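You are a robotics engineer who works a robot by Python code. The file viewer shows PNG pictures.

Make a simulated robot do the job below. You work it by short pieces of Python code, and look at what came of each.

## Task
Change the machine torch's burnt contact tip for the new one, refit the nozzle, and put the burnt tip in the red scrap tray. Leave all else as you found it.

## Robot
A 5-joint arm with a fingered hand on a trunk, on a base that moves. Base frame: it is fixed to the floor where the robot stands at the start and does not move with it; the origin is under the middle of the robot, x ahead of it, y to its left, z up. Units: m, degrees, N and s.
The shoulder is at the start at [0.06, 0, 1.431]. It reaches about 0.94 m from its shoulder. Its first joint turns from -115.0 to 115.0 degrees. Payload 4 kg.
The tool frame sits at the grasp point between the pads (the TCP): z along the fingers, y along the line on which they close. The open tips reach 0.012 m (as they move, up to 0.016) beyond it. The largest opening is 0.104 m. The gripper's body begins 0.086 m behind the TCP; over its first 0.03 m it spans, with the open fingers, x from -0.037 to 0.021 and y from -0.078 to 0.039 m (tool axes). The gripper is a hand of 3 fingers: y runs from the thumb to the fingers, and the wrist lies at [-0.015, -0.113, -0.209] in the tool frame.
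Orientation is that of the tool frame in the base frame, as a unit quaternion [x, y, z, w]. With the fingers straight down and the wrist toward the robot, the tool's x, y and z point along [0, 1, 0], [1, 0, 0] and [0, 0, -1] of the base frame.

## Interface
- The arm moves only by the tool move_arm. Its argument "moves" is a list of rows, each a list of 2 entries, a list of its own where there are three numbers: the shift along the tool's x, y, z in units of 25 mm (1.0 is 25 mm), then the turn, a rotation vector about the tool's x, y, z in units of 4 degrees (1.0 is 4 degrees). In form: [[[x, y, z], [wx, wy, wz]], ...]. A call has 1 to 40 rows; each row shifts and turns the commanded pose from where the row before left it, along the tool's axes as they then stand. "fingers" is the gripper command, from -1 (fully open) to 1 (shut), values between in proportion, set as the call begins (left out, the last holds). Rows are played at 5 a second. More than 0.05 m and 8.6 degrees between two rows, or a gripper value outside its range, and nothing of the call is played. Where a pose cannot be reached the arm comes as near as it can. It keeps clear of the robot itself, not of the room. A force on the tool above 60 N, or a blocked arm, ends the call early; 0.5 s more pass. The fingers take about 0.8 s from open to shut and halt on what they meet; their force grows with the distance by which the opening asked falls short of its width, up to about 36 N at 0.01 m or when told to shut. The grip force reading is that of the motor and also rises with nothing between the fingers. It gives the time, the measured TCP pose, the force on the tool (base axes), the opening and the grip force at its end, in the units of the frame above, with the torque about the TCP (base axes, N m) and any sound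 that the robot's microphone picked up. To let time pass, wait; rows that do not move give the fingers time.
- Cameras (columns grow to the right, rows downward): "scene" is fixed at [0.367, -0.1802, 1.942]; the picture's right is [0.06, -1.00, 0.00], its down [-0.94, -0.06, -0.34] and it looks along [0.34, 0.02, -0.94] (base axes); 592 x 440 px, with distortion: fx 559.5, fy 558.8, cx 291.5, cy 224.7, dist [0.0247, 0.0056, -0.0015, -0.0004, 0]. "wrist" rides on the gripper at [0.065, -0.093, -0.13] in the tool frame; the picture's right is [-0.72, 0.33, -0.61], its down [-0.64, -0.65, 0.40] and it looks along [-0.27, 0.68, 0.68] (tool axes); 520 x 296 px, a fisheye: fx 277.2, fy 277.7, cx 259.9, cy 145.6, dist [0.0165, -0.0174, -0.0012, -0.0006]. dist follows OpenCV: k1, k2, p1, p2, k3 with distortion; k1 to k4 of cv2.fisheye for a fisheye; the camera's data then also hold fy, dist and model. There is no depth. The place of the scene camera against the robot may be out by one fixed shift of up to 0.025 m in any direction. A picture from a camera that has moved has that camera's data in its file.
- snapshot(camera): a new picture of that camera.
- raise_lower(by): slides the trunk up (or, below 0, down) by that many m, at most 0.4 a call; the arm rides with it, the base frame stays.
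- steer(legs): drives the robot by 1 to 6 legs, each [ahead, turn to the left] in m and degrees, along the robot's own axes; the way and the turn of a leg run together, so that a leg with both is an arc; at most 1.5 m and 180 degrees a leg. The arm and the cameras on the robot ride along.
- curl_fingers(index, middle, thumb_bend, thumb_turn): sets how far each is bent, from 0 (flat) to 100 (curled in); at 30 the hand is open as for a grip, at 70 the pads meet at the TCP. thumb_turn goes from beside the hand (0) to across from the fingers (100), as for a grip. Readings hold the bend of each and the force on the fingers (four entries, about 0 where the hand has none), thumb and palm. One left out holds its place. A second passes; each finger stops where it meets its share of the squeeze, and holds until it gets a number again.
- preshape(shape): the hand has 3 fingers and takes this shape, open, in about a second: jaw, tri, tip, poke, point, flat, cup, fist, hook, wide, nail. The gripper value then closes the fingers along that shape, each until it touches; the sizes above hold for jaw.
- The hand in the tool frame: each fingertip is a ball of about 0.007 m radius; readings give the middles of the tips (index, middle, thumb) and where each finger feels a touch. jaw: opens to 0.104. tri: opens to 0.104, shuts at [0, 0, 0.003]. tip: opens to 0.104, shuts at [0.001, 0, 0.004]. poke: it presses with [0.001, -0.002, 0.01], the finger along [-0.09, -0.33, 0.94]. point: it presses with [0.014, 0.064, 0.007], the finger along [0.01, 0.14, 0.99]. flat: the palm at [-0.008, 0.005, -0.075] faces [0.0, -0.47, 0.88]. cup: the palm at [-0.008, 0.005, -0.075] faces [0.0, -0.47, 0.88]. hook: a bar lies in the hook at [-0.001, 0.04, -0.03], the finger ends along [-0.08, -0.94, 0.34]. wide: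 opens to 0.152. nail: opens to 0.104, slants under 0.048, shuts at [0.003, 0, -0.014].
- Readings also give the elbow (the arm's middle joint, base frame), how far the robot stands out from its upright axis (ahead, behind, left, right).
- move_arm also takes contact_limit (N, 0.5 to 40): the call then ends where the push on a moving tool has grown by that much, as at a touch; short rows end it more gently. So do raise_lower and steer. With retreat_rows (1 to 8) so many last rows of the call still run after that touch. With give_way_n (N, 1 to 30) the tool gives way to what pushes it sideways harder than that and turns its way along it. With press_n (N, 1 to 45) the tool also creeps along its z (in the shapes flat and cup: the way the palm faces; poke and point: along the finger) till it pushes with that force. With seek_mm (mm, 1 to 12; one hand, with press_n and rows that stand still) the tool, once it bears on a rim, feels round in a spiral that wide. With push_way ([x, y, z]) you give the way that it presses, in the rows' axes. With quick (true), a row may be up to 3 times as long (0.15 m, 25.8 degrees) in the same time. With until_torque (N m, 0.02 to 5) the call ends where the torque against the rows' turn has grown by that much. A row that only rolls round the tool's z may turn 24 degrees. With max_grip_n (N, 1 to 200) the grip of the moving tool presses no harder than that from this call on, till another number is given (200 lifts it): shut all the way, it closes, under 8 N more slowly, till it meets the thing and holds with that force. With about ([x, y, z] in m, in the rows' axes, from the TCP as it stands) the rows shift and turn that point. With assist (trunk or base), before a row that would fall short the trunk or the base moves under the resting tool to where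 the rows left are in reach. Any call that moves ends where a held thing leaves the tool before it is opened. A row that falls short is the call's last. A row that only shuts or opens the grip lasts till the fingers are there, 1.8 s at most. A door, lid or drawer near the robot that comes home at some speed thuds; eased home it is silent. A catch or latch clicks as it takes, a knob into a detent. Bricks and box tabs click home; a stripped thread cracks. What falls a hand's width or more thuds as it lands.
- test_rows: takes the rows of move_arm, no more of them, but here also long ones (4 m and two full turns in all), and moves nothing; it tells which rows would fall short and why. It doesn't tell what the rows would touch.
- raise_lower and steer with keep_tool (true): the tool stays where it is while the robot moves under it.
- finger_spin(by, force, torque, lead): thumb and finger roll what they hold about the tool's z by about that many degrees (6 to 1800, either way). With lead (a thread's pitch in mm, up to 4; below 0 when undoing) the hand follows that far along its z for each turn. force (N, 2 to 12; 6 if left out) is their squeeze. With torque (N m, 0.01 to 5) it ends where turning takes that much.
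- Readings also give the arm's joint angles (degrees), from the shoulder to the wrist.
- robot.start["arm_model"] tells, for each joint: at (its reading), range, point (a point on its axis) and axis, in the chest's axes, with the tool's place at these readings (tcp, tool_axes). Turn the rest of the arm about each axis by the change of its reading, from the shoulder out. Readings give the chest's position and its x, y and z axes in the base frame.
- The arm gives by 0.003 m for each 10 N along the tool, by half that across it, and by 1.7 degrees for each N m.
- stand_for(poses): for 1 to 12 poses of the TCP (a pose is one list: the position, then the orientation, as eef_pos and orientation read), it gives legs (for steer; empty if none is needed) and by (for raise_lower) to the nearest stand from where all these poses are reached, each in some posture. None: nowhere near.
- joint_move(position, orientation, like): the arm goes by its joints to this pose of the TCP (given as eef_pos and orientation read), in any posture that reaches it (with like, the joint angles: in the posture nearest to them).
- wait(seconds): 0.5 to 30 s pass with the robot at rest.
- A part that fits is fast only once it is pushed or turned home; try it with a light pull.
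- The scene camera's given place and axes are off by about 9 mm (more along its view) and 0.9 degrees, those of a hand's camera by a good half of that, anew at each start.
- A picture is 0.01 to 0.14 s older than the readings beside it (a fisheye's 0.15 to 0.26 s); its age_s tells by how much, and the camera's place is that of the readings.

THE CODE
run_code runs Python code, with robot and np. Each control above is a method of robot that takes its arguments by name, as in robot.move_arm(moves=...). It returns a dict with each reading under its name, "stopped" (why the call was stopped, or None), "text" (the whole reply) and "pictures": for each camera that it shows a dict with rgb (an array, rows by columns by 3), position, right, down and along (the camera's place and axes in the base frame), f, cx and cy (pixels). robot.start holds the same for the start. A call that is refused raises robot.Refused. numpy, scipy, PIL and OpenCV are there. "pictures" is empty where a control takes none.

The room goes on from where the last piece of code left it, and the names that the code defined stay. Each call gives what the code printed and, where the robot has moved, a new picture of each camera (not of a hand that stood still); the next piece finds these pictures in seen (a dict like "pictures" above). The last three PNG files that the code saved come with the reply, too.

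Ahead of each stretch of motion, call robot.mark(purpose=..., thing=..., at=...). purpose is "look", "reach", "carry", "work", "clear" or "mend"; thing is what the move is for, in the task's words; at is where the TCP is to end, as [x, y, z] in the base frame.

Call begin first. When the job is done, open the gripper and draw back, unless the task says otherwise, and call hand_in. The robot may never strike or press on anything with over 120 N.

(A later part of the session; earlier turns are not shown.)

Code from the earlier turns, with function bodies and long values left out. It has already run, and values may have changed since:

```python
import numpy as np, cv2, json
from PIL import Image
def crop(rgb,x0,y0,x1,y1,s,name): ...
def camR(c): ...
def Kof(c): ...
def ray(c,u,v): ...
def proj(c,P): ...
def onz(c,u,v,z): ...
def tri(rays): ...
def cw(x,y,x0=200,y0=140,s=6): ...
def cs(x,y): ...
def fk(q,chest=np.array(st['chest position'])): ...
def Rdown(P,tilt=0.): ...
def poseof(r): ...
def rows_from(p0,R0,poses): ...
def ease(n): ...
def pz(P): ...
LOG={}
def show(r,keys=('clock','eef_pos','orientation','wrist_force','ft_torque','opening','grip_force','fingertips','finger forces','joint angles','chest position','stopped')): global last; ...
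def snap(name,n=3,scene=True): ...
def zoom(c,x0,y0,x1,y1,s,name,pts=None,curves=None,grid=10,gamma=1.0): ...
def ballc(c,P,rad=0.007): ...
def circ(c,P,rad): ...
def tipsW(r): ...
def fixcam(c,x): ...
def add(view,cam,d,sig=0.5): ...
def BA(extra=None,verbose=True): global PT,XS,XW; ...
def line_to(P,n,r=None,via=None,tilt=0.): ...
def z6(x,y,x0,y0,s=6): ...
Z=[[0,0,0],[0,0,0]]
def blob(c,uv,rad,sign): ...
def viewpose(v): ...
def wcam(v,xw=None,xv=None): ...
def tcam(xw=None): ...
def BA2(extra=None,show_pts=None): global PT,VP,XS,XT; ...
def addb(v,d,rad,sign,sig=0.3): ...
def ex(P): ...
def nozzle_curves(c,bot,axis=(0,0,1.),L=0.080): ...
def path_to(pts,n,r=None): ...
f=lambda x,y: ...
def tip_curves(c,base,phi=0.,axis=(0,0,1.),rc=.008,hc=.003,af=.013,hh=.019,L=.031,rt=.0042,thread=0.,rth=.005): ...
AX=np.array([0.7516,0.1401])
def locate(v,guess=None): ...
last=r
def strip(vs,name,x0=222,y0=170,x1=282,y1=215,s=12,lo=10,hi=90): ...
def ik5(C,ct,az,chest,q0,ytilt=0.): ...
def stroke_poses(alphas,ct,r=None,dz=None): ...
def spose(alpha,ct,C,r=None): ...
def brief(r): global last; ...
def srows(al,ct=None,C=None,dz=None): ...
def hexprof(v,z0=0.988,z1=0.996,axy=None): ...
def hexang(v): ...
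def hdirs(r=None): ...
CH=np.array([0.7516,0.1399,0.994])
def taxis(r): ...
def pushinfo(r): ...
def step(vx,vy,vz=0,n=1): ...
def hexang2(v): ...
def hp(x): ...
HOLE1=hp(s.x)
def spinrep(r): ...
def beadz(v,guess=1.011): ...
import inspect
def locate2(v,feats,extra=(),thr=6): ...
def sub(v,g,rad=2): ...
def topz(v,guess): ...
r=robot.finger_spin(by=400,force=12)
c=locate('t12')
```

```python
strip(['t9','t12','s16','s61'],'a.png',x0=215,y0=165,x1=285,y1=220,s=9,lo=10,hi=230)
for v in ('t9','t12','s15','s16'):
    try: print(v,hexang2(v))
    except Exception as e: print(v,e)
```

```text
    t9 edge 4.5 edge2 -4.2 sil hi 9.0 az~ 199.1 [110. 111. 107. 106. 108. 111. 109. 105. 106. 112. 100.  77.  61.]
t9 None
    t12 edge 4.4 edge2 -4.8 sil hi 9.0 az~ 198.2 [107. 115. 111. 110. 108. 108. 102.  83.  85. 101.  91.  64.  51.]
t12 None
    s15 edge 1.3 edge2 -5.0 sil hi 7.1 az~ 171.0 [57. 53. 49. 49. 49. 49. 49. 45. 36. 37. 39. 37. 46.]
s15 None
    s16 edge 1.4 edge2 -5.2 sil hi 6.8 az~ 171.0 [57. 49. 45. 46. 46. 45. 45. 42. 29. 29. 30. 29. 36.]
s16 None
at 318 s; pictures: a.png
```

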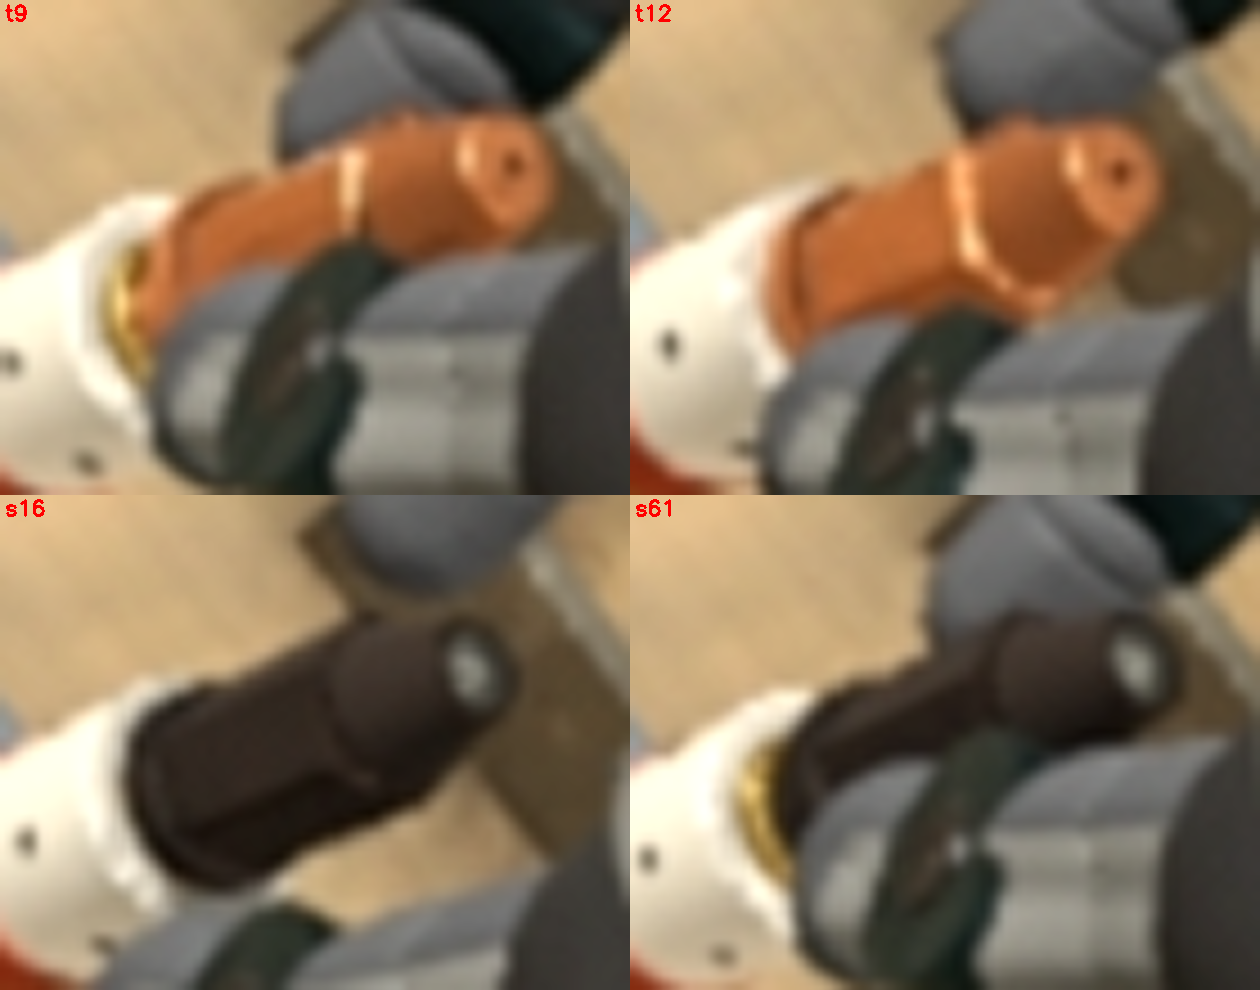

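```python
def edge_angle(v,ztop,y0,y1,x0,x1):
    c=wcam(v); g=np.asarray(c['rgb'],float)[...,1]+np.asarray(c['rgb'],float)[...,2]; P=[]
    for y in range(y0,y1+1):
        row=g[y,x0:x1]; i=row.argmax(); w=np.clip(row[max(i-2,0):i+3]-np.median(row),0,None); xs=np.arange(max(i-2,0),max(i-2,0)+len(w))+x0
        P.append(onz(c,((w*xs).sum()/w.sum(),y),ztop))
    P=np.array(P)[:,:2]; d=np.linalg.svd(P-P.mean(0))[2][0]; a=np.degrees(np.arctan2(d[1],d[0]))
    print(v,'flat normal mod 60:',round((a+90)%60,1),'corner az',round((a+90+30)%60+120,1))
edge_angle('t8',1.024,182,189,248,259)
edge_angle('t9',1.008,183,189,248,259)
edge_angle('t12',1.002,183,190,246,257)
edge_angle('t5',0.851,185,193,246,257)
c=wcam('t12')
outs=[]
for ph in (10,20,30):
    zoom(c,222,170,282,212,10,'tmp.png',curves=tip_curves(c,np.r_[AX,0.981],phi=ph,hh=.021)); outs.append(np.array(Image.open('tmp.png')))
zoom(c,222,170,282,212,10,'tmp.png'); outs.append(np.array(Image.open('tmp.png')))
Image.fromarray(np.vstack([np.hstack(outs[:2]),np.hstack(outs[2:])])).save('a.png')
```

```text
Traceback (most recent call last):
  File "code91", line 8, in <module>
    edge_angle('t8',1.024,182,189,248,259)
    ~~~~~~~~~~^^^^^^^^^^^^^^^^^^^^^^^^^^^^
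  File "code91", line 5, in edge_angle
    P.append(onz(c,((w*xs).sum()/w.sum(),y),ztop))
             ~~~^^^^^^^^^^^^^^^^^^^^^^^^^^^^^^^^^
TypeError: onz() missing 1 required positional argument: 'z'
at 318 s; pictures: none, as the robot has not moved
```

```python
def edge_angle(v,ztop,y0,y1,x0,x1):
    c=wcam(v); g=np.asarray(c['rgb'],float)[...,1]+np.asarray(c['rgb'],float)[...,2]; P=[]
    for y in range(y0,y1+1):
        row=g[y,x0:x1]; i=row.argmax(); w=np.clip(row[max(i-2,0):i+3]-np.median(row),0,None); xs=np.arange(max(i-2,0),max(i-2,0)+len(w))+x0
        P.append(onz(c,(w*xs).sum()/w.sum(),y,ztop))
    P=np.array(P)[:,:2]; d=np.linalg.svd(P-P.mean(0))[2][0]; a=np.degrees(np.arctan2(d[1],d[0]))
    print(v,'flat normal mod 60:',round((a+90)%60,1),'corner az',round((a+90+30)%60+120,1))
edge_angle('t8',1.024,182,189,248,259)
edge_angle('t9',1.008,183,189,248,259)
edge_angle('t12',1.002,183,190,246,257)
edge_angle('t5',0.851,185,193,246,257)
c=wcam('t12')
outs=[]
for ph in (10,20,30):
    zoom(c,222,170,282,212,10,'tmp.png',curves=tip_curves(c,np.r_[AX,0.981],phi=ph,hh=.021)); outs.append(np.array(Image.open('tmp.png')))
zoom(c,222,170,282,212,10,'tmp.png'); outs.append(np.array(Image.open('tmp.png')))
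Image.fromarray(np.vstack([np.hstack(outs[:2]),np.hstack(outs[2:])])).save('a.png')
```

```text
t8 flat normal mod 60: 11.0 corner az 161.0
t9 flat normal mod 60: 59.6 corner az 149.6
t12 flat normal mod 60: 13.6 corner az 163.6
t5 flat normal mod 60: 56.1 corner az 146.1
at 318 s; pictures: tmp.png, a.png
```

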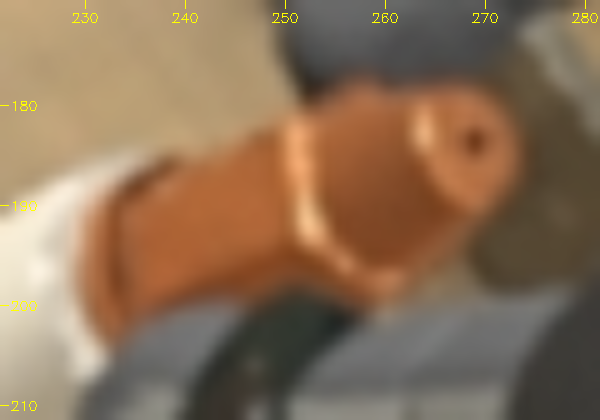

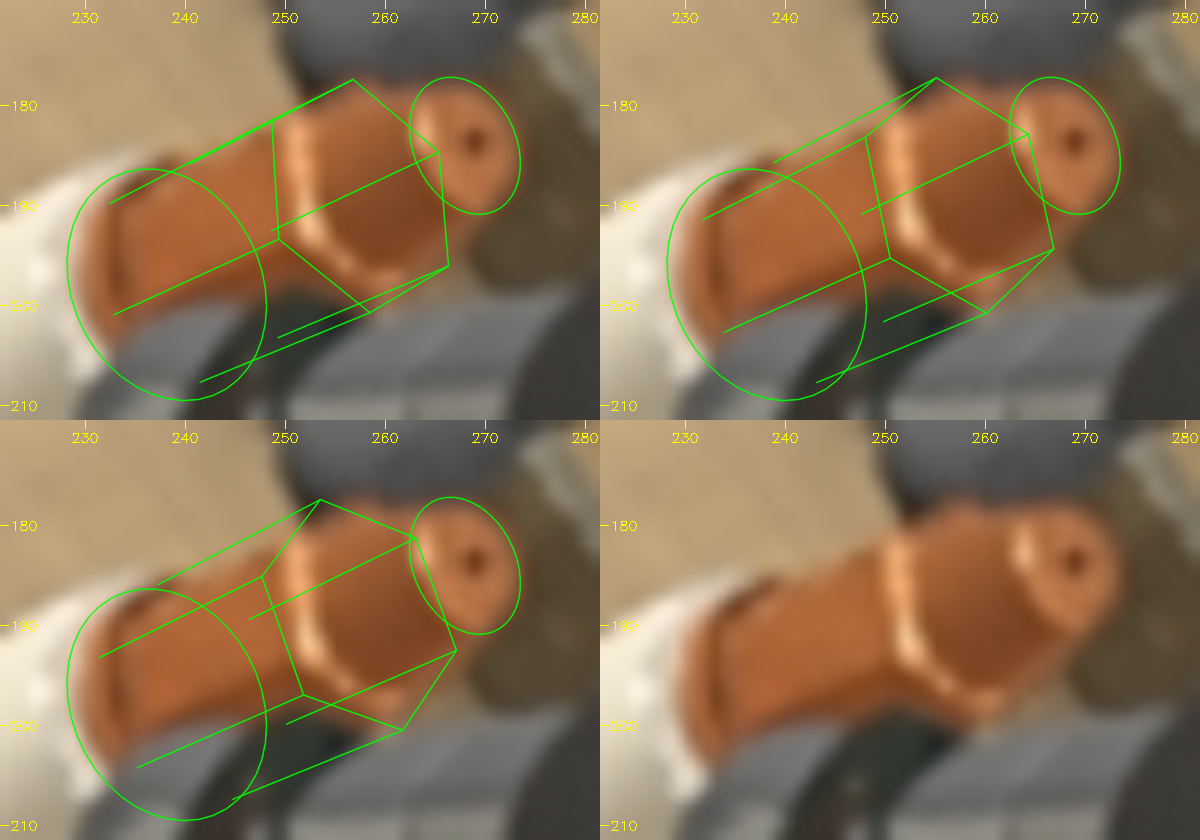

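```python
r=robot.finger_spin(by=30,force=12); spinrep(r)
o=snap('t13',scene=False)
c=locate('t13'); topz('t13',1.012)
edge_angle('t13',1.002,183,190,246,257)
strip(['t12','t13'],'a.png',x0=215,y0=165,x1=285,y1=220,s=9,lo=10,hi=230)
```

```text
324.9 F [-0.69, -0.49, -0.02] T [0.0, 0.0, 0.01] op 0.019 ff 0.0 0.0 0.0 tips [0.004, 0.0148, 0.0047] [-0.0035, -0.0165, 0.0022]  it turns too hard, or the strokes slip, at about 0.12 N m
    ['fingers rolled: 14.0', 'strokes: 2', 'stopped: it turns too hard, or the strokes slip, at about 0.12 N m']
t13 ['b1', 'b2', 'b4', 'sp1', 'sp2', 'hole'] cost 1.1 TCP [0.7521 0.14   0.9992] z [-0.0013 -0.0011 -1.    ]
    t13 bore [268.9 184. ] off [ 0.2 -0.4] top z 1.0123 miss 0.2
t13 flat normal mod 60: 50.5 corner az 140.5
at 325 s; pictures: scene, wrist, a.png
```

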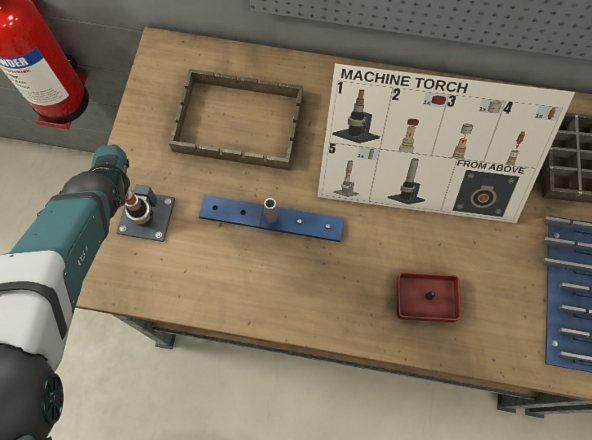

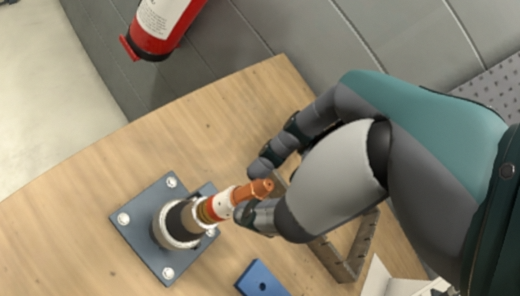

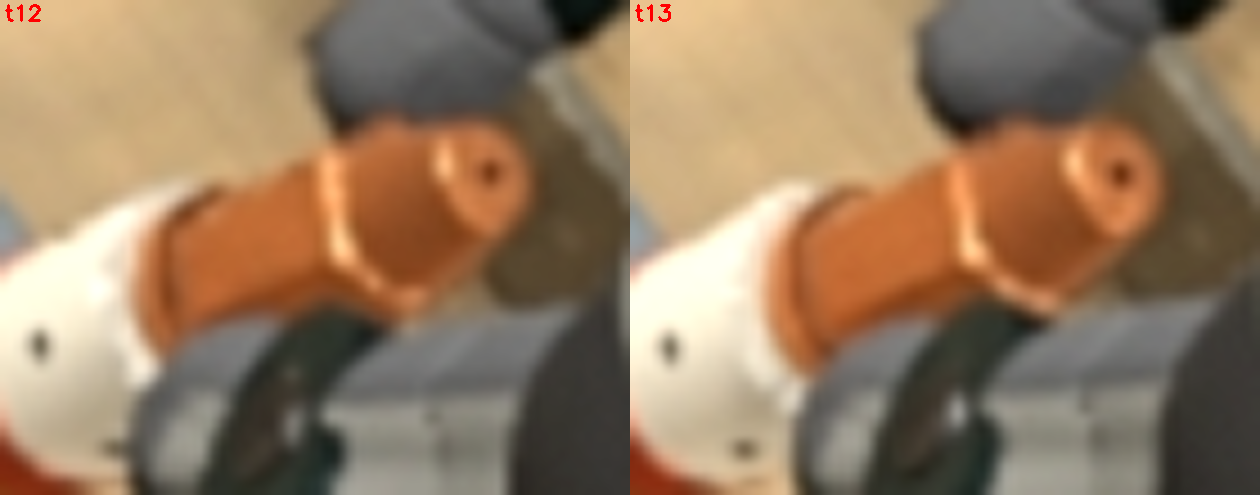

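```python
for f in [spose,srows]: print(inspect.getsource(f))
import glob,os
print(sorted(LOG.keys(),key=lambda k:(k[0],int(''.join(ch for ch in k if ch.isdigit()) or 0))))
for k in LOG:
    r_=LOG[k].get('r')
    if r_ is not None and k[0]=='s' and 'clock' in r_:
        try: print(k,r_['clock'],r_['eef_pos'],r_['orientation'],r_.get('shape'),'T',r_['ft_torque'],'ff',r_['finger forces'][0],r_['finger forces'][1],r_['finger forces'][4],r_['fingertips'][0],r_['fingertips'][2],(r_['stopped'] or '')[:70])
        except Exception as e: print(k,e)
```

```text
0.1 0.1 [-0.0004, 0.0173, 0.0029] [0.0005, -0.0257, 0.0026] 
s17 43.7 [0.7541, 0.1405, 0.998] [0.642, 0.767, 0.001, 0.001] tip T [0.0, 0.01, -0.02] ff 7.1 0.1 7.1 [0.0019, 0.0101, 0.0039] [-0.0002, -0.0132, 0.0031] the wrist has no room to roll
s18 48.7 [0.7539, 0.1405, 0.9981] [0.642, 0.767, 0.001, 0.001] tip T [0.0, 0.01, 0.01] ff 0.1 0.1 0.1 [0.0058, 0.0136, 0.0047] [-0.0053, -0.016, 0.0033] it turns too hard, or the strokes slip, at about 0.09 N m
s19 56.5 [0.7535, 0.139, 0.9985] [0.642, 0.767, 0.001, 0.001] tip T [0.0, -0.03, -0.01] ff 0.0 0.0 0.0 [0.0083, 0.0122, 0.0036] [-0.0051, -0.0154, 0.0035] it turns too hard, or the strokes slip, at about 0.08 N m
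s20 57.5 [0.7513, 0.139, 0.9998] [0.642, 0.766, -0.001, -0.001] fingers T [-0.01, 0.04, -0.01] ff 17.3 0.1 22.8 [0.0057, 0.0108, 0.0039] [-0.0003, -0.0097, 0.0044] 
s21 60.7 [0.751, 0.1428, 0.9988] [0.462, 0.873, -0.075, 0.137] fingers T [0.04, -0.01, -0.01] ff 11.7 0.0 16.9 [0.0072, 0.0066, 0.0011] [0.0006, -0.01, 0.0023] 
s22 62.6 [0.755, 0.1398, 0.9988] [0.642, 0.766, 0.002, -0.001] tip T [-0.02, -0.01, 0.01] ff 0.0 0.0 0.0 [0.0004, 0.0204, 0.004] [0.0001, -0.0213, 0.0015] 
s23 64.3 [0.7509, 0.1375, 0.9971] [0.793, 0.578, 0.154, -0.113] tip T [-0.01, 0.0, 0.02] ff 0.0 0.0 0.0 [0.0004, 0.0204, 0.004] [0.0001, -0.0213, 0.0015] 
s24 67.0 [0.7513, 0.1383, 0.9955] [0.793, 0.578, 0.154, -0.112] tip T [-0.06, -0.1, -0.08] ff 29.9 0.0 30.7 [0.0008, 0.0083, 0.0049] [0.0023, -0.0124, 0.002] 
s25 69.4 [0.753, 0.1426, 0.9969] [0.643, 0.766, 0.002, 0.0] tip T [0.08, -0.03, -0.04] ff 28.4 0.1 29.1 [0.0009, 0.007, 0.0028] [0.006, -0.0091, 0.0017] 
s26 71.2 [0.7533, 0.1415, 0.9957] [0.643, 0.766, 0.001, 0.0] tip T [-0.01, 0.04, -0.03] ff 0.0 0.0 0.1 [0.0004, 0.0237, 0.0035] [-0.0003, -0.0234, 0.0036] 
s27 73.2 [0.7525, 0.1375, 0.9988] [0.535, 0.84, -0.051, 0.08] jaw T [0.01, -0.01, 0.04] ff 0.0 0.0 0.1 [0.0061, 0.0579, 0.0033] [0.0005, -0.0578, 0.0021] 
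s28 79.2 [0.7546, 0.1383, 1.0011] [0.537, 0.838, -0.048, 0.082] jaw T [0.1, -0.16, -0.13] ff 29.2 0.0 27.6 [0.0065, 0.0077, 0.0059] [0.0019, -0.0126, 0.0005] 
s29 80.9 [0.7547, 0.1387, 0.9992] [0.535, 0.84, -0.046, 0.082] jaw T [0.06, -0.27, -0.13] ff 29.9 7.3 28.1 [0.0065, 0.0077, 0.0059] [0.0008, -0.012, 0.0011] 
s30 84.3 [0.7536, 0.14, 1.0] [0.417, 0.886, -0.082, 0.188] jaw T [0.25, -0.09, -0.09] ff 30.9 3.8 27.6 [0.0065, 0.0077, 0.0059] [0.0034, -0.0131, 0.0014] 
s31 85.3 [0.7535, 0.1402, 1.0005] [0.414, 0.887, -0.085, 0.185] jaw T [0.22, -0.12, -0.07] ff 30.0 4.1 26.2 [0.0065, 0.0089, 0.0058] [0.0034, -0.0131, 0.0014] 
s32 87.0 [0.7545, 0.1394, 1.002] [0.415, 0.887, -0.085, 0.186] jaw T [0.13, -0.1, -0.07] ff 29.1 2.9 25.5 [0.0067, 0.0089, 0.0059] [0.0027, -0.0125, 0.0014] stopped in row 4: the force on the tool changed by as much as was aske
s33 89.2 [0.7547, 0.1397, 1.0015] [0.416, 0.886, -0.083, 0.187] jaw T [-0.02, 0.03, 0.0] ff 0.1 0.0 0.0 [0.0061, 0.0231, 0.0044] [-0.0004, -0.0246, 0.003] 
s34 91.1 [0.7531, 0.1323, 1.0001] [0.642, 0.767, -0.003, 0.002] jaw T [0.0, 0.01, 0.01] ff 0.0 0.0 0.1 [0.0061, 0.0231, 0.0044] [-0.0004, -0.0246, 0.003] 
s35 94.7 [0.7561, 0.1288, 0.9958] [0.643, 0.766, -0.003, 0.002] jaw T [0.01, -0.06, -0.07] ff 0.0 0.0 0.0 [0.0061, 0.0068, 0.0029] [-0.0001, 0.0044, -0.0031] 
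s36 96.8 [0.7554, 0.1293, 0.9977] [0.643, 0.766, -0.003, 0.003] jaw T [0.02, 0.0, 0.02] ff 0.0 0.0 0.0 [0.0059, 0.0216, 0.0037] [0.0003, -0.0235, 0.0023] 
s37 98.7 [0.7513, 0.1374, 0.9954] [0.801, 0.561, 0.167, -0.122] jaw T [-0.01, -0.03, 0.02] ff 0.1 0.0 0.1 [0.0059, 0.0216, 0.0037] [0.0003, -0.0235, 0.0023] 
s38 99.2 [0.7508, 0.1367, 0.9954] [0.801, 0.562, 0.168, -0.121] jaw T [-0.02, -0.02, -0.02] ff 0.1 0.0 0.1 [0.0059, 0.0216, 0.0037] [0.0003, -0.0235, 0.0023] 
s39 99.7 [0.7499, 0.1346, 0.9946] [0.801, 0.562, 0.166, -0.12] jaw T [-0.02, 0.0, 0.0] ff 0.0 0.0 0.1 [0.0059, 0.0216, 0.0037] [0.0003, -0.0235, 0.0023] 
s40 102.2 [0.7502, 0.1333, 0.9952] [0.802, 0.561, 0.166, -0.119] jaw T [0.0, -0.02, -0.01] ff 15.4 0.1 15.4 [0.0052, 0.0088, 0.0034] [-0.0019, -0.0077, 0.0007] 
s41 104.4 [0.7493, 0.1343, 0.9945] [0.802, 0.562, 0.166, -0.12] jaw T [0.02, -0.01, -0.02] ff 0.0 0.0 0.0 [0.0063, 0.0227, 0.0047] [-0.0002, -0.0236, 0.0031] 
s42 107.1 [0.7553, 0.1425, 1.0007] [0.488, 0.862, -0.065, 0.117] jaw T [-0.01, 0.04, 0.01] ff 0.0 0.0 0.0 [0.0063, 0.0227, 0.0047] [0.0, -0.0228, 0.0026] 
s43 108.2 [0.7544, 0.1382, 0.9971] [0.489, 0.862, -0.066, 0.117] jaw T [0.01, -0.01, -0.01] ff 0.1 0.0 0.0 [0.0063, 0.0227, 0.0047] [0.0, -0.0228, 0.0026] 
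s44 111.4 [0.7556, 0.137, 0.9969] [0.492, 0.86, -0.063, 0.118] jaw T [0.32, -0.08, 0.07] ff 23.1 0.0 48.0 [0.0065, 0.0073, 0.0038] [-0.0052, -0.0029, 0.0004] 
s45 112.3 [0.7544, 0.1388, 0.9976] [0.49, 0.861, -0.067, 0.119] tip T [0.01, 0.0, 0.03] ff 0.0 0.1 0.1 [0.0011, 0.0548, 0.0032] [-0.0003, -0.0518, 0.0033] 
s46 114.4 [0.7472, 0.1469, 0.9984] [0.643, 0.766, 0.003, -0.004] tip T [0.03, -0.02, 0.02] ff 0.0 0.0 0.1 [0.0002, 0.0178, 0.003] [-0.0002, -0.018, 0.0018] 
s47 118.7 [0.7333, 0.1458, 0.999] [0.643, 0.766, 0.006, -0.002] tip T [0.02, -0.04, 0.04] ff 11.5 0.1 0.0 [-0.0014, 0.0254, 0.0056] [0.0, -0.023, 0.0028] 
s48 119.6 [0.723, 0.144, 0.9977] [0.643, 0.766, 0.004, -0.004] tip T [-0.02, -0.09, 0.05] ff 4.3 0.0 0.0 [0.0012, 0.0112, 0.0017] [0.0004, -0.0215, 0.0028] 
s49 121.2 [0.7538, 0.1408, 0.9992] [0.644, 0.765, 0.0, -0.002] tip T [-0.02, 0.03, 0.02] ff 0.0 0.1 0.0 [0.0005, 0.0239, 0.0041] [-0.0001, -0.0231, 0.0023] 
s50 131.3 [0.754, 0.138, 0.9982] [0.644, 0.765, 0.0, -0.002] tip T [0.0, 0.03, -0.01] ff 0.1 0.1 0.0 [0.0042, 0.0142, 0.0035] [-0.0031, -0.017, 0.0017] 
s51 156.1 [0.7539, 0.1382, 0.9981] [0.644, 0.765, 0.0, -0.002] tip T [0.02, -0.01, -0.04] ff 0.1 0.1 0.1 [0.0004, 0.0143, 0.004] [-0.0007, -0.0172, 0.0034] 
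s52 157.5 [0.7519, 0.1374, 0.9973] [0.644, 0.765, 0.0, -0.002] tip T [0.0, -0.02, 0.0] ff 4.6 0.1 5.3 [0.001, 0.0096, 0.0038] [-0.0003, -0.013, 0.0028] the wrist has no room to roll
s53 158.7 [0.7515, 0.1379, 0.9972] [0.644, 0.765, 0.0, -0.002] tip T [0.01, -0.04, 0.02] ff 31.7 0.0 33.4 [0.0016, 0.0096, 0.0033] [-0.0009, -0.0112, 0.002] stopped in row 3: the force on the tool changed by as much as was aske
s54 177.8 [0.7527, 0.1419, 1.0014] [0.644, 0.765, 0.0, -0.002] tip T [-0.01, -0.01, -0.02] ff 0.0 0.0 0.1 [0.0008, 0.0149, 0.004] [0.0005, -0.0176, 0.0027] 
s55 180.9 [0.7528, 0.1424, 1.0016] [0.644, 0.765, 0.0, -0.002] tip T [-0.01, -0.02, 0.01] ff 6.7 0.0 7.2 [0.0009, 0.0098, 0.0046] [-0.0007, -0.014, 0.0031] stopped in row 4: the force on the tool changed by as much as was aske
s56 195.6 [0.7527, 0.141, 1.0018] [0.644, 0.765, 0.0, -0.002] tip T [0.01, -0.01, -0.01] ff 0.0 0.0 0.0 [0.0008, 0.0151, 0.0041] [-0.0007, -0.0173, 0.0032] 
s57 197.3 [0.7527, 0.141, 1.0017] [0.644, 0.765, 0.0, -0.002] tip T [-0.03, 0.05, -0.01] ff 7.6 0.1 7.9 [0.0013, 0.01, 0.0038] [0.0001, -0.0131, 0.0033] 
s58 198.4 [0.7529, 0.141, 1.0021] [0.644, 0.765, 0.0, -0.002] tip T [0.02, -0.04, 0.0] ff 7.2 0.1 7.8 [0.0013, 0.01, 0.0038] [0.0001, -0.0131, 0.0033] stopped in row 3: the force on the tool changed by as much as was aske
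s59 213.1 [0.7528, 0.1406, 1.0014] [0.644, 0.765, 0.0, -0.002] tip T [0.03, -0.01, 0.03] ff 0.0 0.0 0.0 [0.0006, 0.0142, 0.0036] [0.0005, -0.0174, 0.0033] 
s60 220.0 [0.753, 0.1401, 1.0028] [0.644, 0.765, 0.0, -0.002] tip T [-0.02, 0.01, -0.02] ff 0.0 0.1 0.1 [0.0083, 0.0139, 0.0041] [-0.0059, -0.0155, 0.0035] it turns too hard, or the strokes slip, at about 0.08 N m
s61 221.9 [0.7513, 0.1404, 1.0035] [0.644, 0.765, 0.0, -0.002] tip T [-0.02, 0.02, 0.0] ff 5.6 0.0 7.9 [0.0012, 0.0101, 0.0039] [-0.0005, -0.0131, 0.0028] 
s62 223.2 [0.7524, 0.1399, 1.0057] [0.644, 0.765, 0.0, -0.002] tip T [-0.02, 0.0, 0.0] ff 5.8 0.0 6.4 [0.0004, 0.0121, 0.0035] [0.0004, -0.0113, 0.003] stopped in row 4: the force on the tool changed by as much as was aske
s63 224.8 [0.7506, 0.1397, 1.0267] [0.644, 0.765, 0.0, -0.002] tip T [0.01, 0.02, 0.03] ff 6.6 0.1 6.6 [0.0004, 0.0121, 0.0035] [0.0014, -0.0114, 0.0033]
at 325 s; pictures: none, as the robot has not moved
```

```python
for a in (-30,-20,-10,0,10,20,30):
    try:
        p,R=spose(a,np.array([0.0005,-0.001,0.0035]),CH); print(a,p.round(4),'y az',np.degrees(np.arctan2(R[1,1],R[0,1])).round(1),'y elev',np.degrees(np.arcsin(R[2,1])).round(1),'z',R[:,2].round(2))
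    except Exception as e: print(e)
strip(['t12','t13'],'a.png',x0=228,y0=174,x1=276,y1=206,s=14,lo=30,hi=220)
```

```text
-30 [0.7519 0.1378 0.997 ] y az -19.8 y elev -0.0 z [ 0.14  0.38 -0.91]
-20 [0.7524 0.1384 0.9973] y az -9.8 y elev -0.0 z [ 0.04  0.25 -0.97]
-10 [0.7526 0.139  0.9974] y az 0.2 y elev -0.0 z [-0.    0.12 -0.99]
0 [0.7527 0.1396 0.9975] y az 10.2 y elev -0.0 z [ 0. -0. -1.]
10 [0.7526 0.1402 0.9975] y az 20.2 y elev -0.0 z [ 0.04 -0.12 -0.99]
20 [0.7523 0.1408 0.9975] y az 30.2 y elev -0.0 z [ 0.13 -0.22 -0.97]
30 [0.7518 0.1413 0.9974] y az 40.2 y elev -0.0 z [ 0.26 -0.31 -0.92]
at 325 s; pictures: a.png
```

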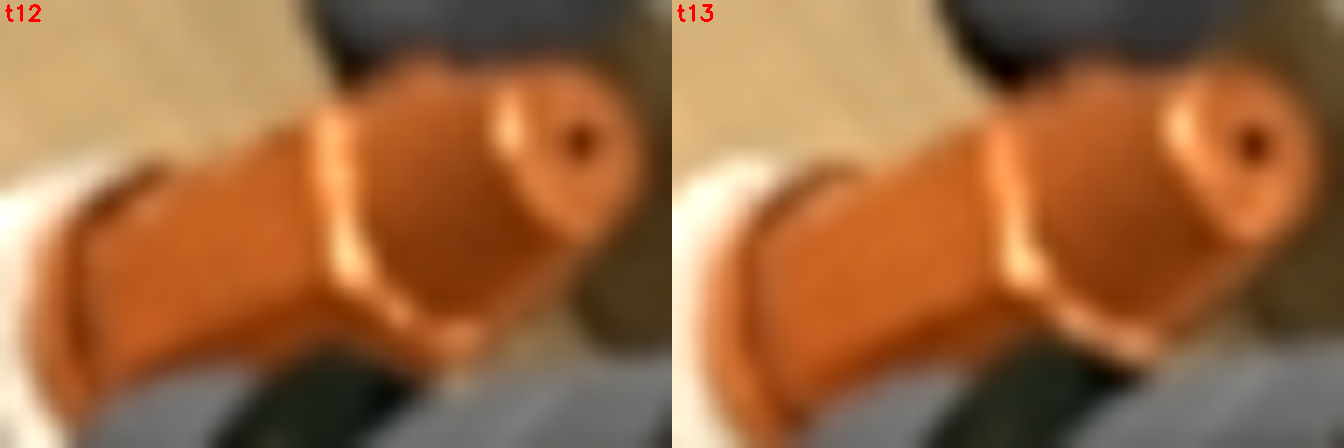

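```python
from scipy.ndimage import map_coordinates
def unwrap(v,zs=(0.984,1.006),r0=0.0068,az=(70,230),top=1.0122):
    c=wcam(v); b=sub(v,proj(c,np.r_[AX,top]),3); off=b-proj(c,np.r_[AX,top])
    A=np.radians(np.arange(az[0],az[1],0.25)); Zs=np.arange(zs[1],zs[0],-0.00005)
    AA,ZZ=np.meshgrid(A,Zs); P=np.stack([AX[0]+r0*np.cos(AA),AX[1]+r0*np.sin(AA),ZZ],-1).reshape(-1,3)
    uv=proj(c,P)+off; im=np.asarray(c['rgb'],float)
    out=np.stack([map_coordinates(im[...,k],[uv[:,1],uv[:,0]],order=3) for k in range(3)],-1).reshape(*AA.shape,3)
    o=np.clip(out,0,255).astype(np.uint8).copy()
    for a in range(az[0],az[1],10):
        x=int((a-az[0])*4); cv2.line(o,(x,0),(x,10),(0,255,0),1); cv2.putText(o,str(a),(x-12,24),0,.4,(0,255,0),1)
    cv2.putText(o,v,(5,60),0,.8,(0,0,255),2)
    return o,out,np.degrees(A),Zs
ims=[];
for v in ('t12','t13'):
    o_,out,A,Zs=unwrap(v); ims.append(o_)
    for z0,z1 in ((0.988,0.993),(0.993,0.998)):
        m=(Zs>z0)&(Zs<z1); p=out[m][...,0].mean(0); g=np.gradient(p,A); k=(A>145)&(A<185); print(v,z0,'edge',A[k][g[k].argmin()],p[k][::16].round(0))
Image.fromarray(np.hstack(ims)).save('a.png')
```

```text
t12 0.988 edge 162.5 [173. 173. 171. 164. 149. 130. 119. 119. 121. 120.]
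t12 0.993 edge 184.75 [173. 172. 168. 161. 151. 138. 130. 127. 124. 115.]
t13 0.988 edge 165.75 [178. 179. 179. 175. 166. 153. 139. 131. 128. 127.]
t13 0.993 edge 163.75 [181. 180. 179. 175. 163. 146. 132. 126. 124. 124.]
at 325 s; pictures: a.png
```

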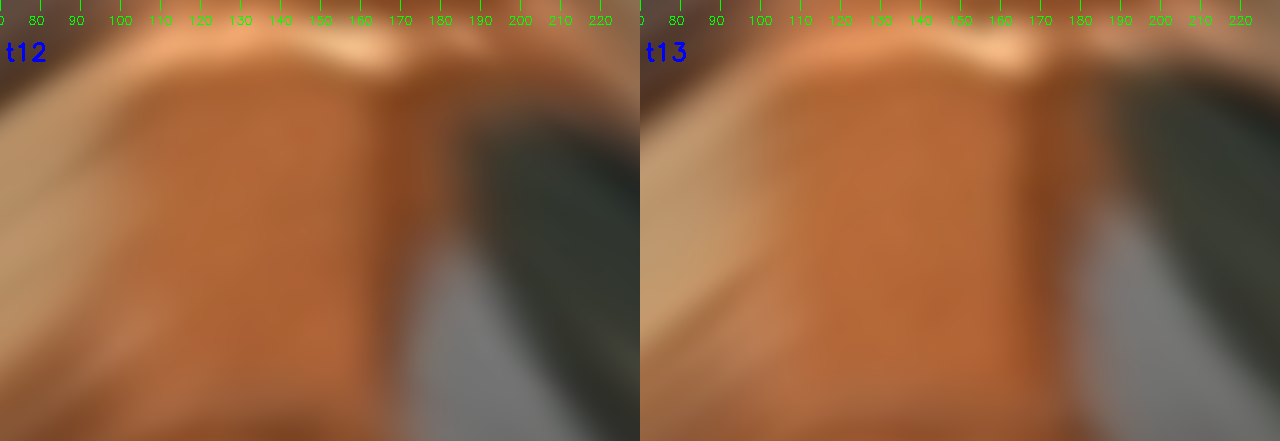

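```python
robot.mark(purpose='work',thing='new contact tip',at=[float(AX[0]),float(AX[1]),0.997])
dx,dy,up=hdirs()
r=robot.move_arm(moves=step(-7,0,1,2),fingers=0.45); brief(r)
r=robot.curl_fingers(index=42,middle=55,thumb_bend=55,thumb_turn=100); show(r)
CT2=np.array([-0.0053,-0.0005,0.0033]); C2=np.r_[AX,0.9935]
p0,R0=poseof(last)
p1,R1=spose(24,CT2,C2)
ct0=R0.T@(C2-p0); print(ct0)
poses=[spose(24*t,ct0*(1-t)+CT2*t,C2) for t in ease(6)]
rows=rows_from(p0,R0,poses)+[Z]
print(np.round([x[1] for x in rows],2)); print(robot.test_rows(moves=rows)['text'])
```

```text
325.7 F [-0.4, 0.3, -1.1] T [0.0, 0.0, 0.02] op 0.0297 ff 0.1 0.0 0.1 tips [0.0003, 0.0206, 0.0036] [0.0002, -0.0219, 0.0035]  None
clock: 327.0
eef_pos: [0.7536, 0.1352, 0.999]
orientation: [0.642, 0.767, -0.002, 0.001]
wrist_force: [-0.1, -0.1, 0.2]
mean force: [-0.07, 0.04, 0.1]
ft_torque: [0.01, 0.0, -0.01]
opening: 0.0514
grip_force: 0.2
shape: fingers
bend: [45.0, 87.0, 54.0, 100.0]
finger forces: [0.0, 0.1, 0.0, 0.0, 0.0, 0.0]
fingertips: [[0.0059, 0.039, 0.0053], [-0.01, -0.0005, -0.0369], [0.0002, -0.0278, 0.003]]
joint angles: [-9.8, 60.6, 0.0, 74.0, 0.0, 8.6, -0.5]
elbow: [0.369, 0.0535, 1.4324]
trunk travel left (down, up): [-0.811, 0.179]
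robot x, y, heading: [-0.0035, 0.0027, -0.0]
stands out: [0.807, 0.286, 0.326, 0.326]
chest position: [0.0001, 0.0, 1.2987]
chest axes: [[1.0, 0.0, -0.0001], [0.0, 1.0, -0.0001], [0.0001, 0.0001, 1.0]]
  z axis [-0.001  -0.0044 -1.    ] stopped None
[ 0.00519807 -0.00109635  0.0054807 ]
[[-0.04 -0.49 -0.73]
 [-0.07 -0.72 -1.05]
 [-0.15 -0.88 -1.24]
 [-0.23 -0.91 -1.23]
 [-0.25 -0.81 -1.02]
 [-0.2  -0.57 -0.67]
 [ 0.    0.    0.  ]]
every row is in reach
fingertips at the last pose, as now bent (base frame): [[0.778, 0.169, 0.989], [0.747, 0.145, 1.034], [0.726, 0.128, 0.993]]
at 327 s; pictures: scene, wrist
```

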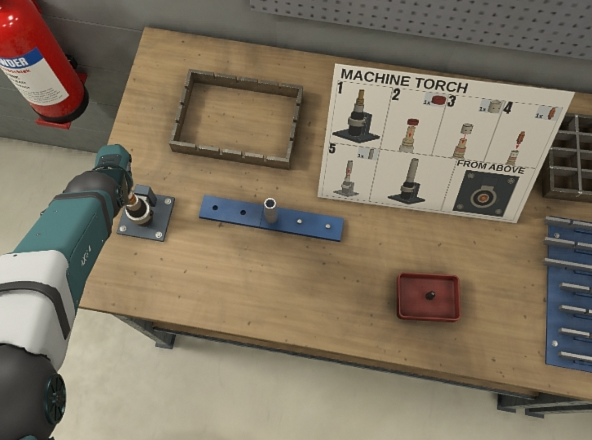

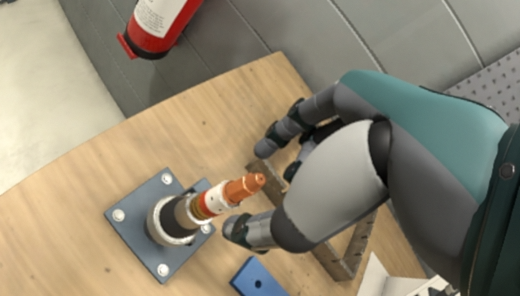

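```python
r=robot.wait(seconds=1.0); show(r)
```

```text
clock: 328.0
eef_pos: [0.7536, 0.1352, 0.999]
orientation: [0.642, 0.767, -0.002, 0.001]
wrist_force: [0.5, -0.4, -0.1]
mean force: [-0.21, -0.11, 0.19]
ft_torque: [0.0, -0.02, -0.01]
opening: 0.0559
grip_force: 0.0
shape: fingers
bend: [42.0, 81.0, 51.0, 100.0]
finger forces: [0.0, 0.1, 0.0, 0.1, 0.0, 0.0]
fingertips: [[0.0063, 0.0426, 0.0038], [-0.0107, 0.0045, -0.0288], [0.0002, -0.0278, 0.003]]
joint angles: [-9.8, 60.6, 0.0, 74.0, 0.0, 8.6, -0.5]
elbow: [0.369, 0.0535, 1.4324]
trunk travel left (down, up): [-0.811, 0.179]
robot x, y, heading: [-0.0035, 0.0027, -0.0]
stands out: [0.813, 0.286, 0.326, 0.326]
chest position: [0.0001, -0.0001, 1.2987]
chest axes: [[1.0, 0.0, -0.0001], [0.0, 1.0, -0.0001], [0.0001, 0.0001, 1.0]]
  z axis [-0.001  -0.0044 -1.    ] stopped None
at 328 s; pictures: scene, wrist
```

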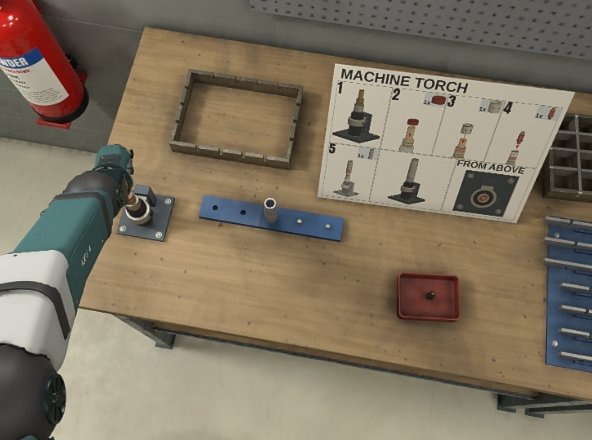

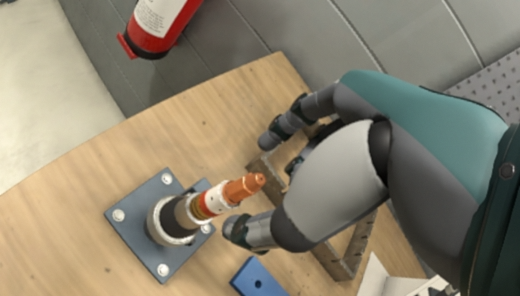

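```python
r=robot.preshape(shape='jaw'); brief(r); print(r['fingertips'])
p0,R0=poseof(last); ct0=R0.T@(C2-p0)
poses=[spose(24*t,ct0*(1-t)+CT2*t,C2) for t in ease(6)]
rows=rows_from(p0,R0,poses)+[Z,Z]
assert r['fingertips'][1][1]>0.03
r=robot.move_arm(moves=rows,fingers=0.42,max_grip_n=30); show(r)
o=snap('t14',scene=False)
c=locate('t14')
print('axis in tool',c['R'].T@(C2-c['p']))
for t_ in r['fingertips']: print((c['p']+c['R']@np.array(t_)-C2).round(4))
zoom(c,200,140,310,240,10,'a.png',curves=tip_curves(c,np.r_[AX,0.981],phi=14,hh=.021)+[ballc(c,c['p']+c['R']@np.array(t_)) for t_ in r['fingertips']])
```

```text
328.9 F [-0.2, -1.4, -0.4] T [0.02, 0.03, -0.01] op 0.0948 ff 0.0 0.0 0.0 tips [0.0063, 0.0591, 0.003] [0.0, -0.058, 0.0029]  None
[[0.0063, 0.0591, 0.003], [-0.01, 0.0572, 0.004], [0.0, -0.058, 0.0029]]
clock: 330.7
eef_pos: [0.7478, 0.1424, 0.9971]
orientation: [0.462, 0.873, -0.072, 0.137]
wrist_force: [0.0, 0.0, -0.4]
mean force: [-0.2, 0.02, -0.08]
ft_torque: [0.01, -0.02, -0.01]
opening: 0.0311
grip_force: 0.1
shape: jaw
bend: [61.0, 59.0, 58.0, 100.0]
finger forces: [0.0, 0.0, 0.0, 0.0, 0.1, 0.1]
fingertips: [[0.0047, 0.0195, 0.0031], [-0.0114, 0.0222, 0.0041], [0.0002, -0.0211, 0.002]]
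joint angles: [-12.1, 59.7, 0.0, 77.8, 0.0, 2.0, -28.1]
elbow: [0.3659, 0.0657, 1.4361]
joints allow a turn about the tool's z of: [0.0, 0.0]
trunk travel left (down, up): [-0.811, 0.179]
robot x, y, heading: [-0.0035, 0.0027, -0.0]
stands out: [0.803, 0.286, 0.326, 0.326]
chest position: [0.0001, -0.0001, 1.2987]
chest axes: [[1.0, 0.0, -0.0001], [0.0, 1.0, -0.0001], [0.0001, 0.0001, 1.0]]
  z axis [ 0.1728 -0.2524 -0.9521] stopped None
t14 ['b1', 'b2', 'b4', 'sp1', 'sp2'] cost 1.8 TCP [0.7474 0.1438 0.9968] z [ 0.1721 -0.2512 -0.9525]
axis in tool [-0.00416668  0.00139459  0.00481439]
[ 0.0099  0.0176 -0.001 ]
[0.021  0.0062 0.0029]
[-0.0214 -0.0085  0.0013]
at 331 s; pictures: scene, wrist, a.png
```

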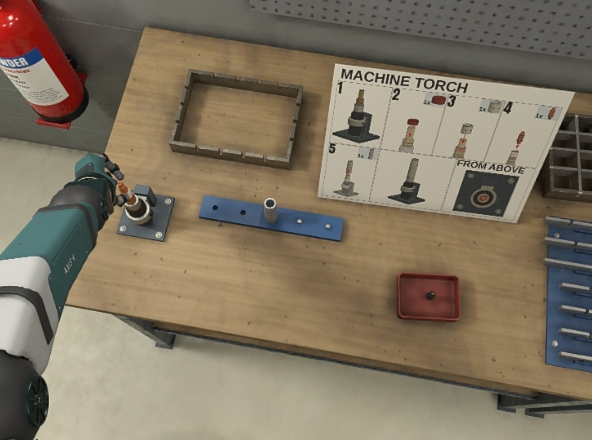

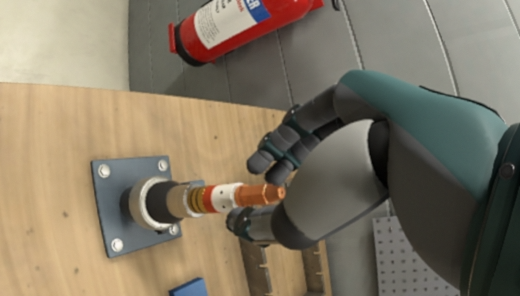

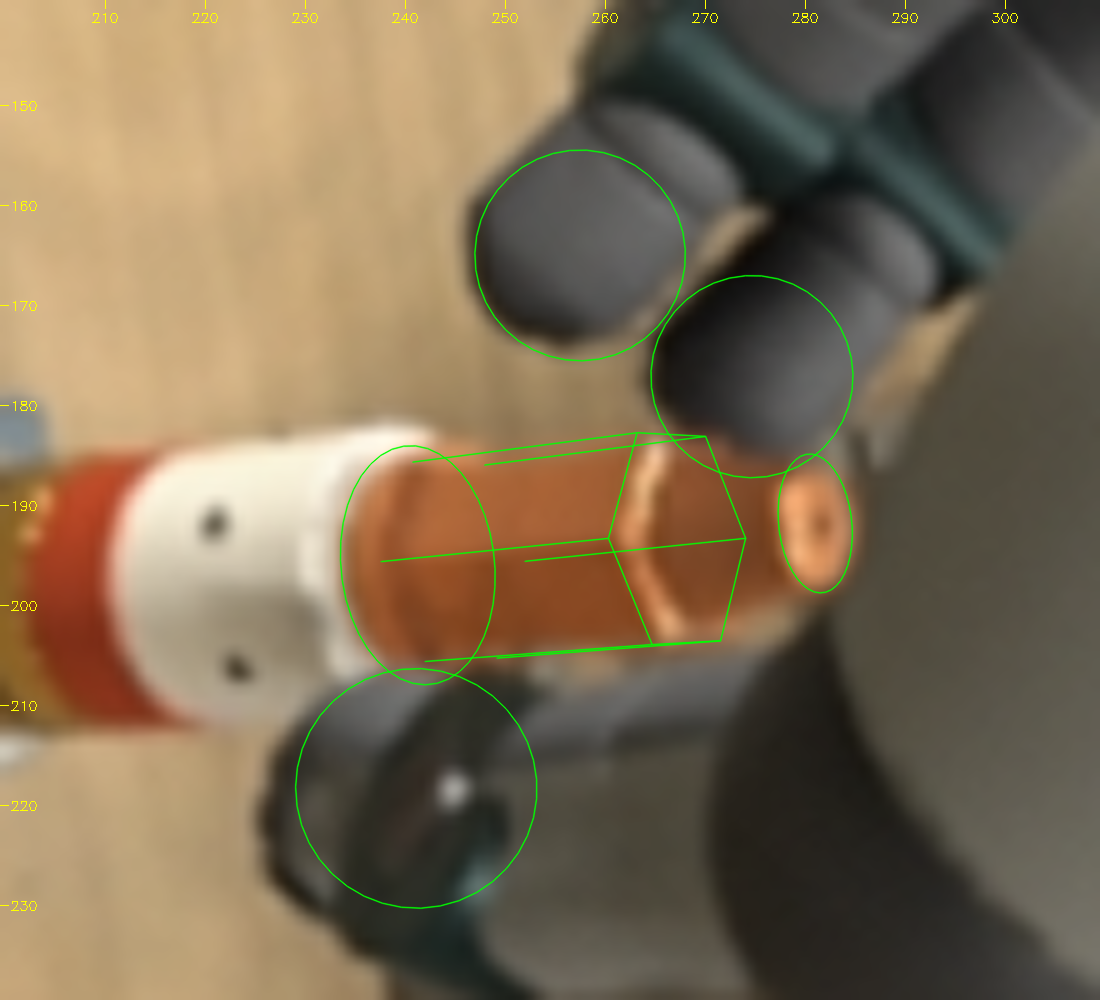

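```python
r=robot.move_arm(moves=[[[1.4/25,1.0/25,1.8/25],[0,0,0]]]); brief(r); print(r['eef_pos'])
r=robot.curl_fingers(index=52,middle=100,thumb_bend=100,thumb_turn=100); show(r)
r=robot.wait(seconds=0.6); show(r)
o=snap('t15',scene=False)
c=locate('t15')
for t_ in r['fingertips']: print((c['p']+c['R']@np.array(t_)-C2).round(4))
strip(['t14','t15'],'a.png',x0=215,y0=155,x1=295,y1=225,s=8,lo=10,hi=220)
```

```text
331.3 F [-0.4, -0.2, -0.3] T [0.0, 0.0, -0.02] op 0.032 ff 0.0 0.0 0.1 tips [0.0061, 0.0206, 0.0036] [0.0001, -0.0233, 0.0023]  None
[0.7485, 0.1457, 0.9935]
clock: 332.5
eef_pos: [0.746, 0.1439, 0.9934]
orientation: [0.462, 0.873, -0.075, 0.134]
wrist_force: [-2.7, -4.1, -0.4]
mean force: [-2.79, -3.28, 0.01]
ft_torque: [-0.02, 0.08, -0.06]
opening: 0.0181
grip_force: 25.8
shape: fingers
bend: [52.0, 70.0, 66.0, 100.0]
finger forces: [0.1, 22.5, 0.0, 0.0, 28.6, 0.1]
fingertips: [[0.0053, 0.03, 0.004], [-0.0095, 0.012, -0.0002], [0.006, -0.0023, -0.0017]]
touch: [-, [-0.0068, 0.0076, 0.002], [0.001, -0.0029, 0.0055]]
joint angles: [-12.1, 60.2, 0.0, 77.4, 0.0, 2.3, -28.1]
elbow: [0.3667, 0.064, 1.4321]
trunk travel left (down, up): [-0.811, 0.179]
robot x, y, heading: [-0.0035, 0.0027, -0.0]
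stands out: [0.797, 0.286, 0.326, 0.326]
chest position: [0.0004, -0.0004, 1.2983]
chest axes: [[1.0, -0.0001, 0.0002], [0.0001, 1.0, 0.0009], [-0.0002, -0.0009, 1.0]]
  z axis [ 0.1648 -0.255  -0.9528] stopped None
clock: 333.1
eef_pos: [0.7464, 0.1436, 0.9935]
orientation: [0.463, 0.873, -0.075, 0.135]
wrist_force: [-2.9, -5.1, -0.2]
mean force: [-3.18, -4.84, 0.3]
ft_torque: [-0.02, 0.06, -0.06]
opening: 0.0185
grip_force: 25.4
shape: fingers
bend: [52.0, 70.0, 66.0, 100.0]
finger forces: [0.1, 22.2, 0.1, 0.0, 28.3, 0.0]
fingertips: [[0.0053, 0.03, 0.004], [-0.0095, 0.012, -0.0002], [0.0056, -0.0033, -0.0023]]
touch: [-, [-0.0065, 0.0074, 0.0035], [0.0005, -0.0032, 0.0052]]
joint angles: [-12.1, 60.2, 0.0, 77.4, 0.0, 2.2, -28.1]
elbow: [0.3654, 0.0646, 1.4326]
trunk travel left (down, up): [-0.811, 0.179]
robot x, y, heading: [-0.0035, 0.0027, -0.0]
stands out: [0.797, 0.286, 0.326, 0.326]
chest position: [-0.0012, -0.0015, 1.2983]
chest axes: [[1.0, -0.0001, 0.0002], [0.0001, 1.0, 0.0004], [-0.0002, -0.0004, 1.0]]
  z axis [ 0.1662 -0.2559 -0.9523] stopped None
t15 ['b1', 'b2', 'b4', 'sp1', 'sp2'] cost 0.7 TCP [0.747  0.1431 0.9939] z [ 0.1665 -0.2545 -0.9526]
[ 0.018   0.023  -0.0051]
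[0.0104 0.0023 0.0035]
[-0.0107  0.0061  0.0009]
at 333 s; pictures: scene, wrist, a.png
```

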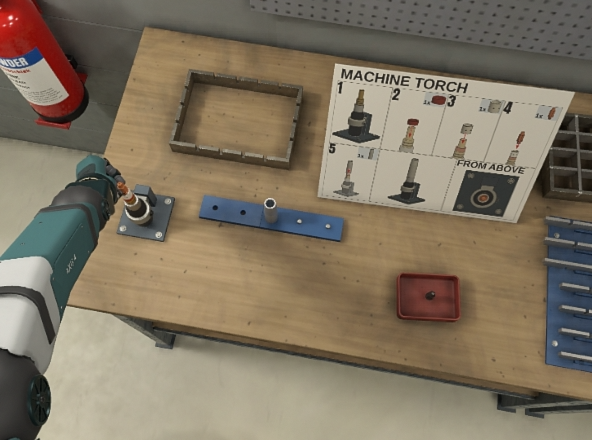

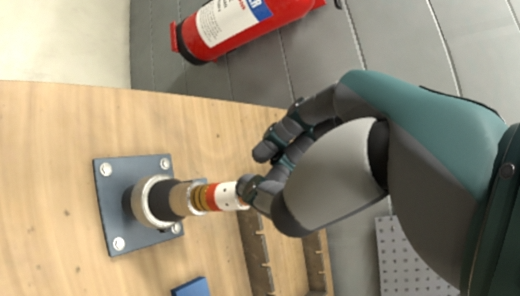

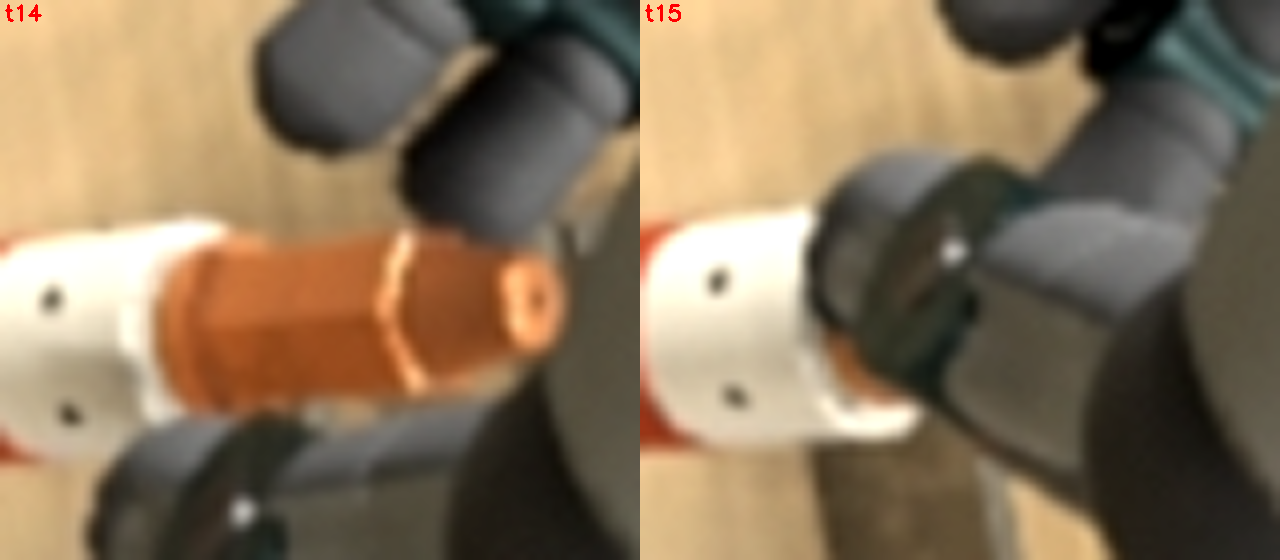

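```python
r=robot.move_arm(moves=[Z]*4,fingers=0.35); brief(r)
o=snap('t16',scene=False)
c=locate('t16')
ims=[]
for v in ('t14','t16'):
    o_,out,A,Zs=unwrap(v,az=(90,250)); ims.append(o_)
    for z0,z1 in ((0.988,0.993),(0.993,0.998)):
        m=(Zs>z0)&(Zs<z1); p=out[m][...,0].mean(0); g=np.gradient(p,A); k=(A>130)&(A<190); print(v,z0,'edge',A[k][g[k].argmin()],p[k][::16].round(0))
Image.fromarray(np.hstack(ims)).save('b.png')
strip(['t14','t16'],'a.png',x0=215,y0=155,x1=295,y1=225,s=8,lo=10,hi=220)
```

```text
334.4 F [-0.86, -0.91, 0.01] T [0.01, 0.03, -0.02] op 0.0299 ff 0.0 0.0 0.1 tips [0.0052, 0.023, 0.004] [0.0063, -0.0095, -0.0011]  None
t16 ['b1', 'b2', 'b4', 'sp1', 'sp2'] cost 0.9 TCP [0.7485 0.1456 0.9946] z [ 0.1707 -0.2511 -0.9528]
t14 0.988 edge 164.75 [173. 172. 173. 173. 173. 172. 170. 167. 160. 149. 142. 140. 139. 138.
 136.]
t14 0.993 edge 164.0 [168. 168. 167. 167. 167. 167. 166. 162. 155. 146. 140. 138. 138. 137.
 136.]
t16 0.988 edge 174.0 [47. 46. 48. 51. 53. 55. 58. 65. 77. 83. 80. 73. 67. 61. 56.]
t16 0.993 edge 169.25 [47. 46. 47. 48. 51. 55. 62. 72. 80. 80. 73. 66. 63. 61. 58.]
at 334 s; pictures: scene, wrist, b.png, a.png
```

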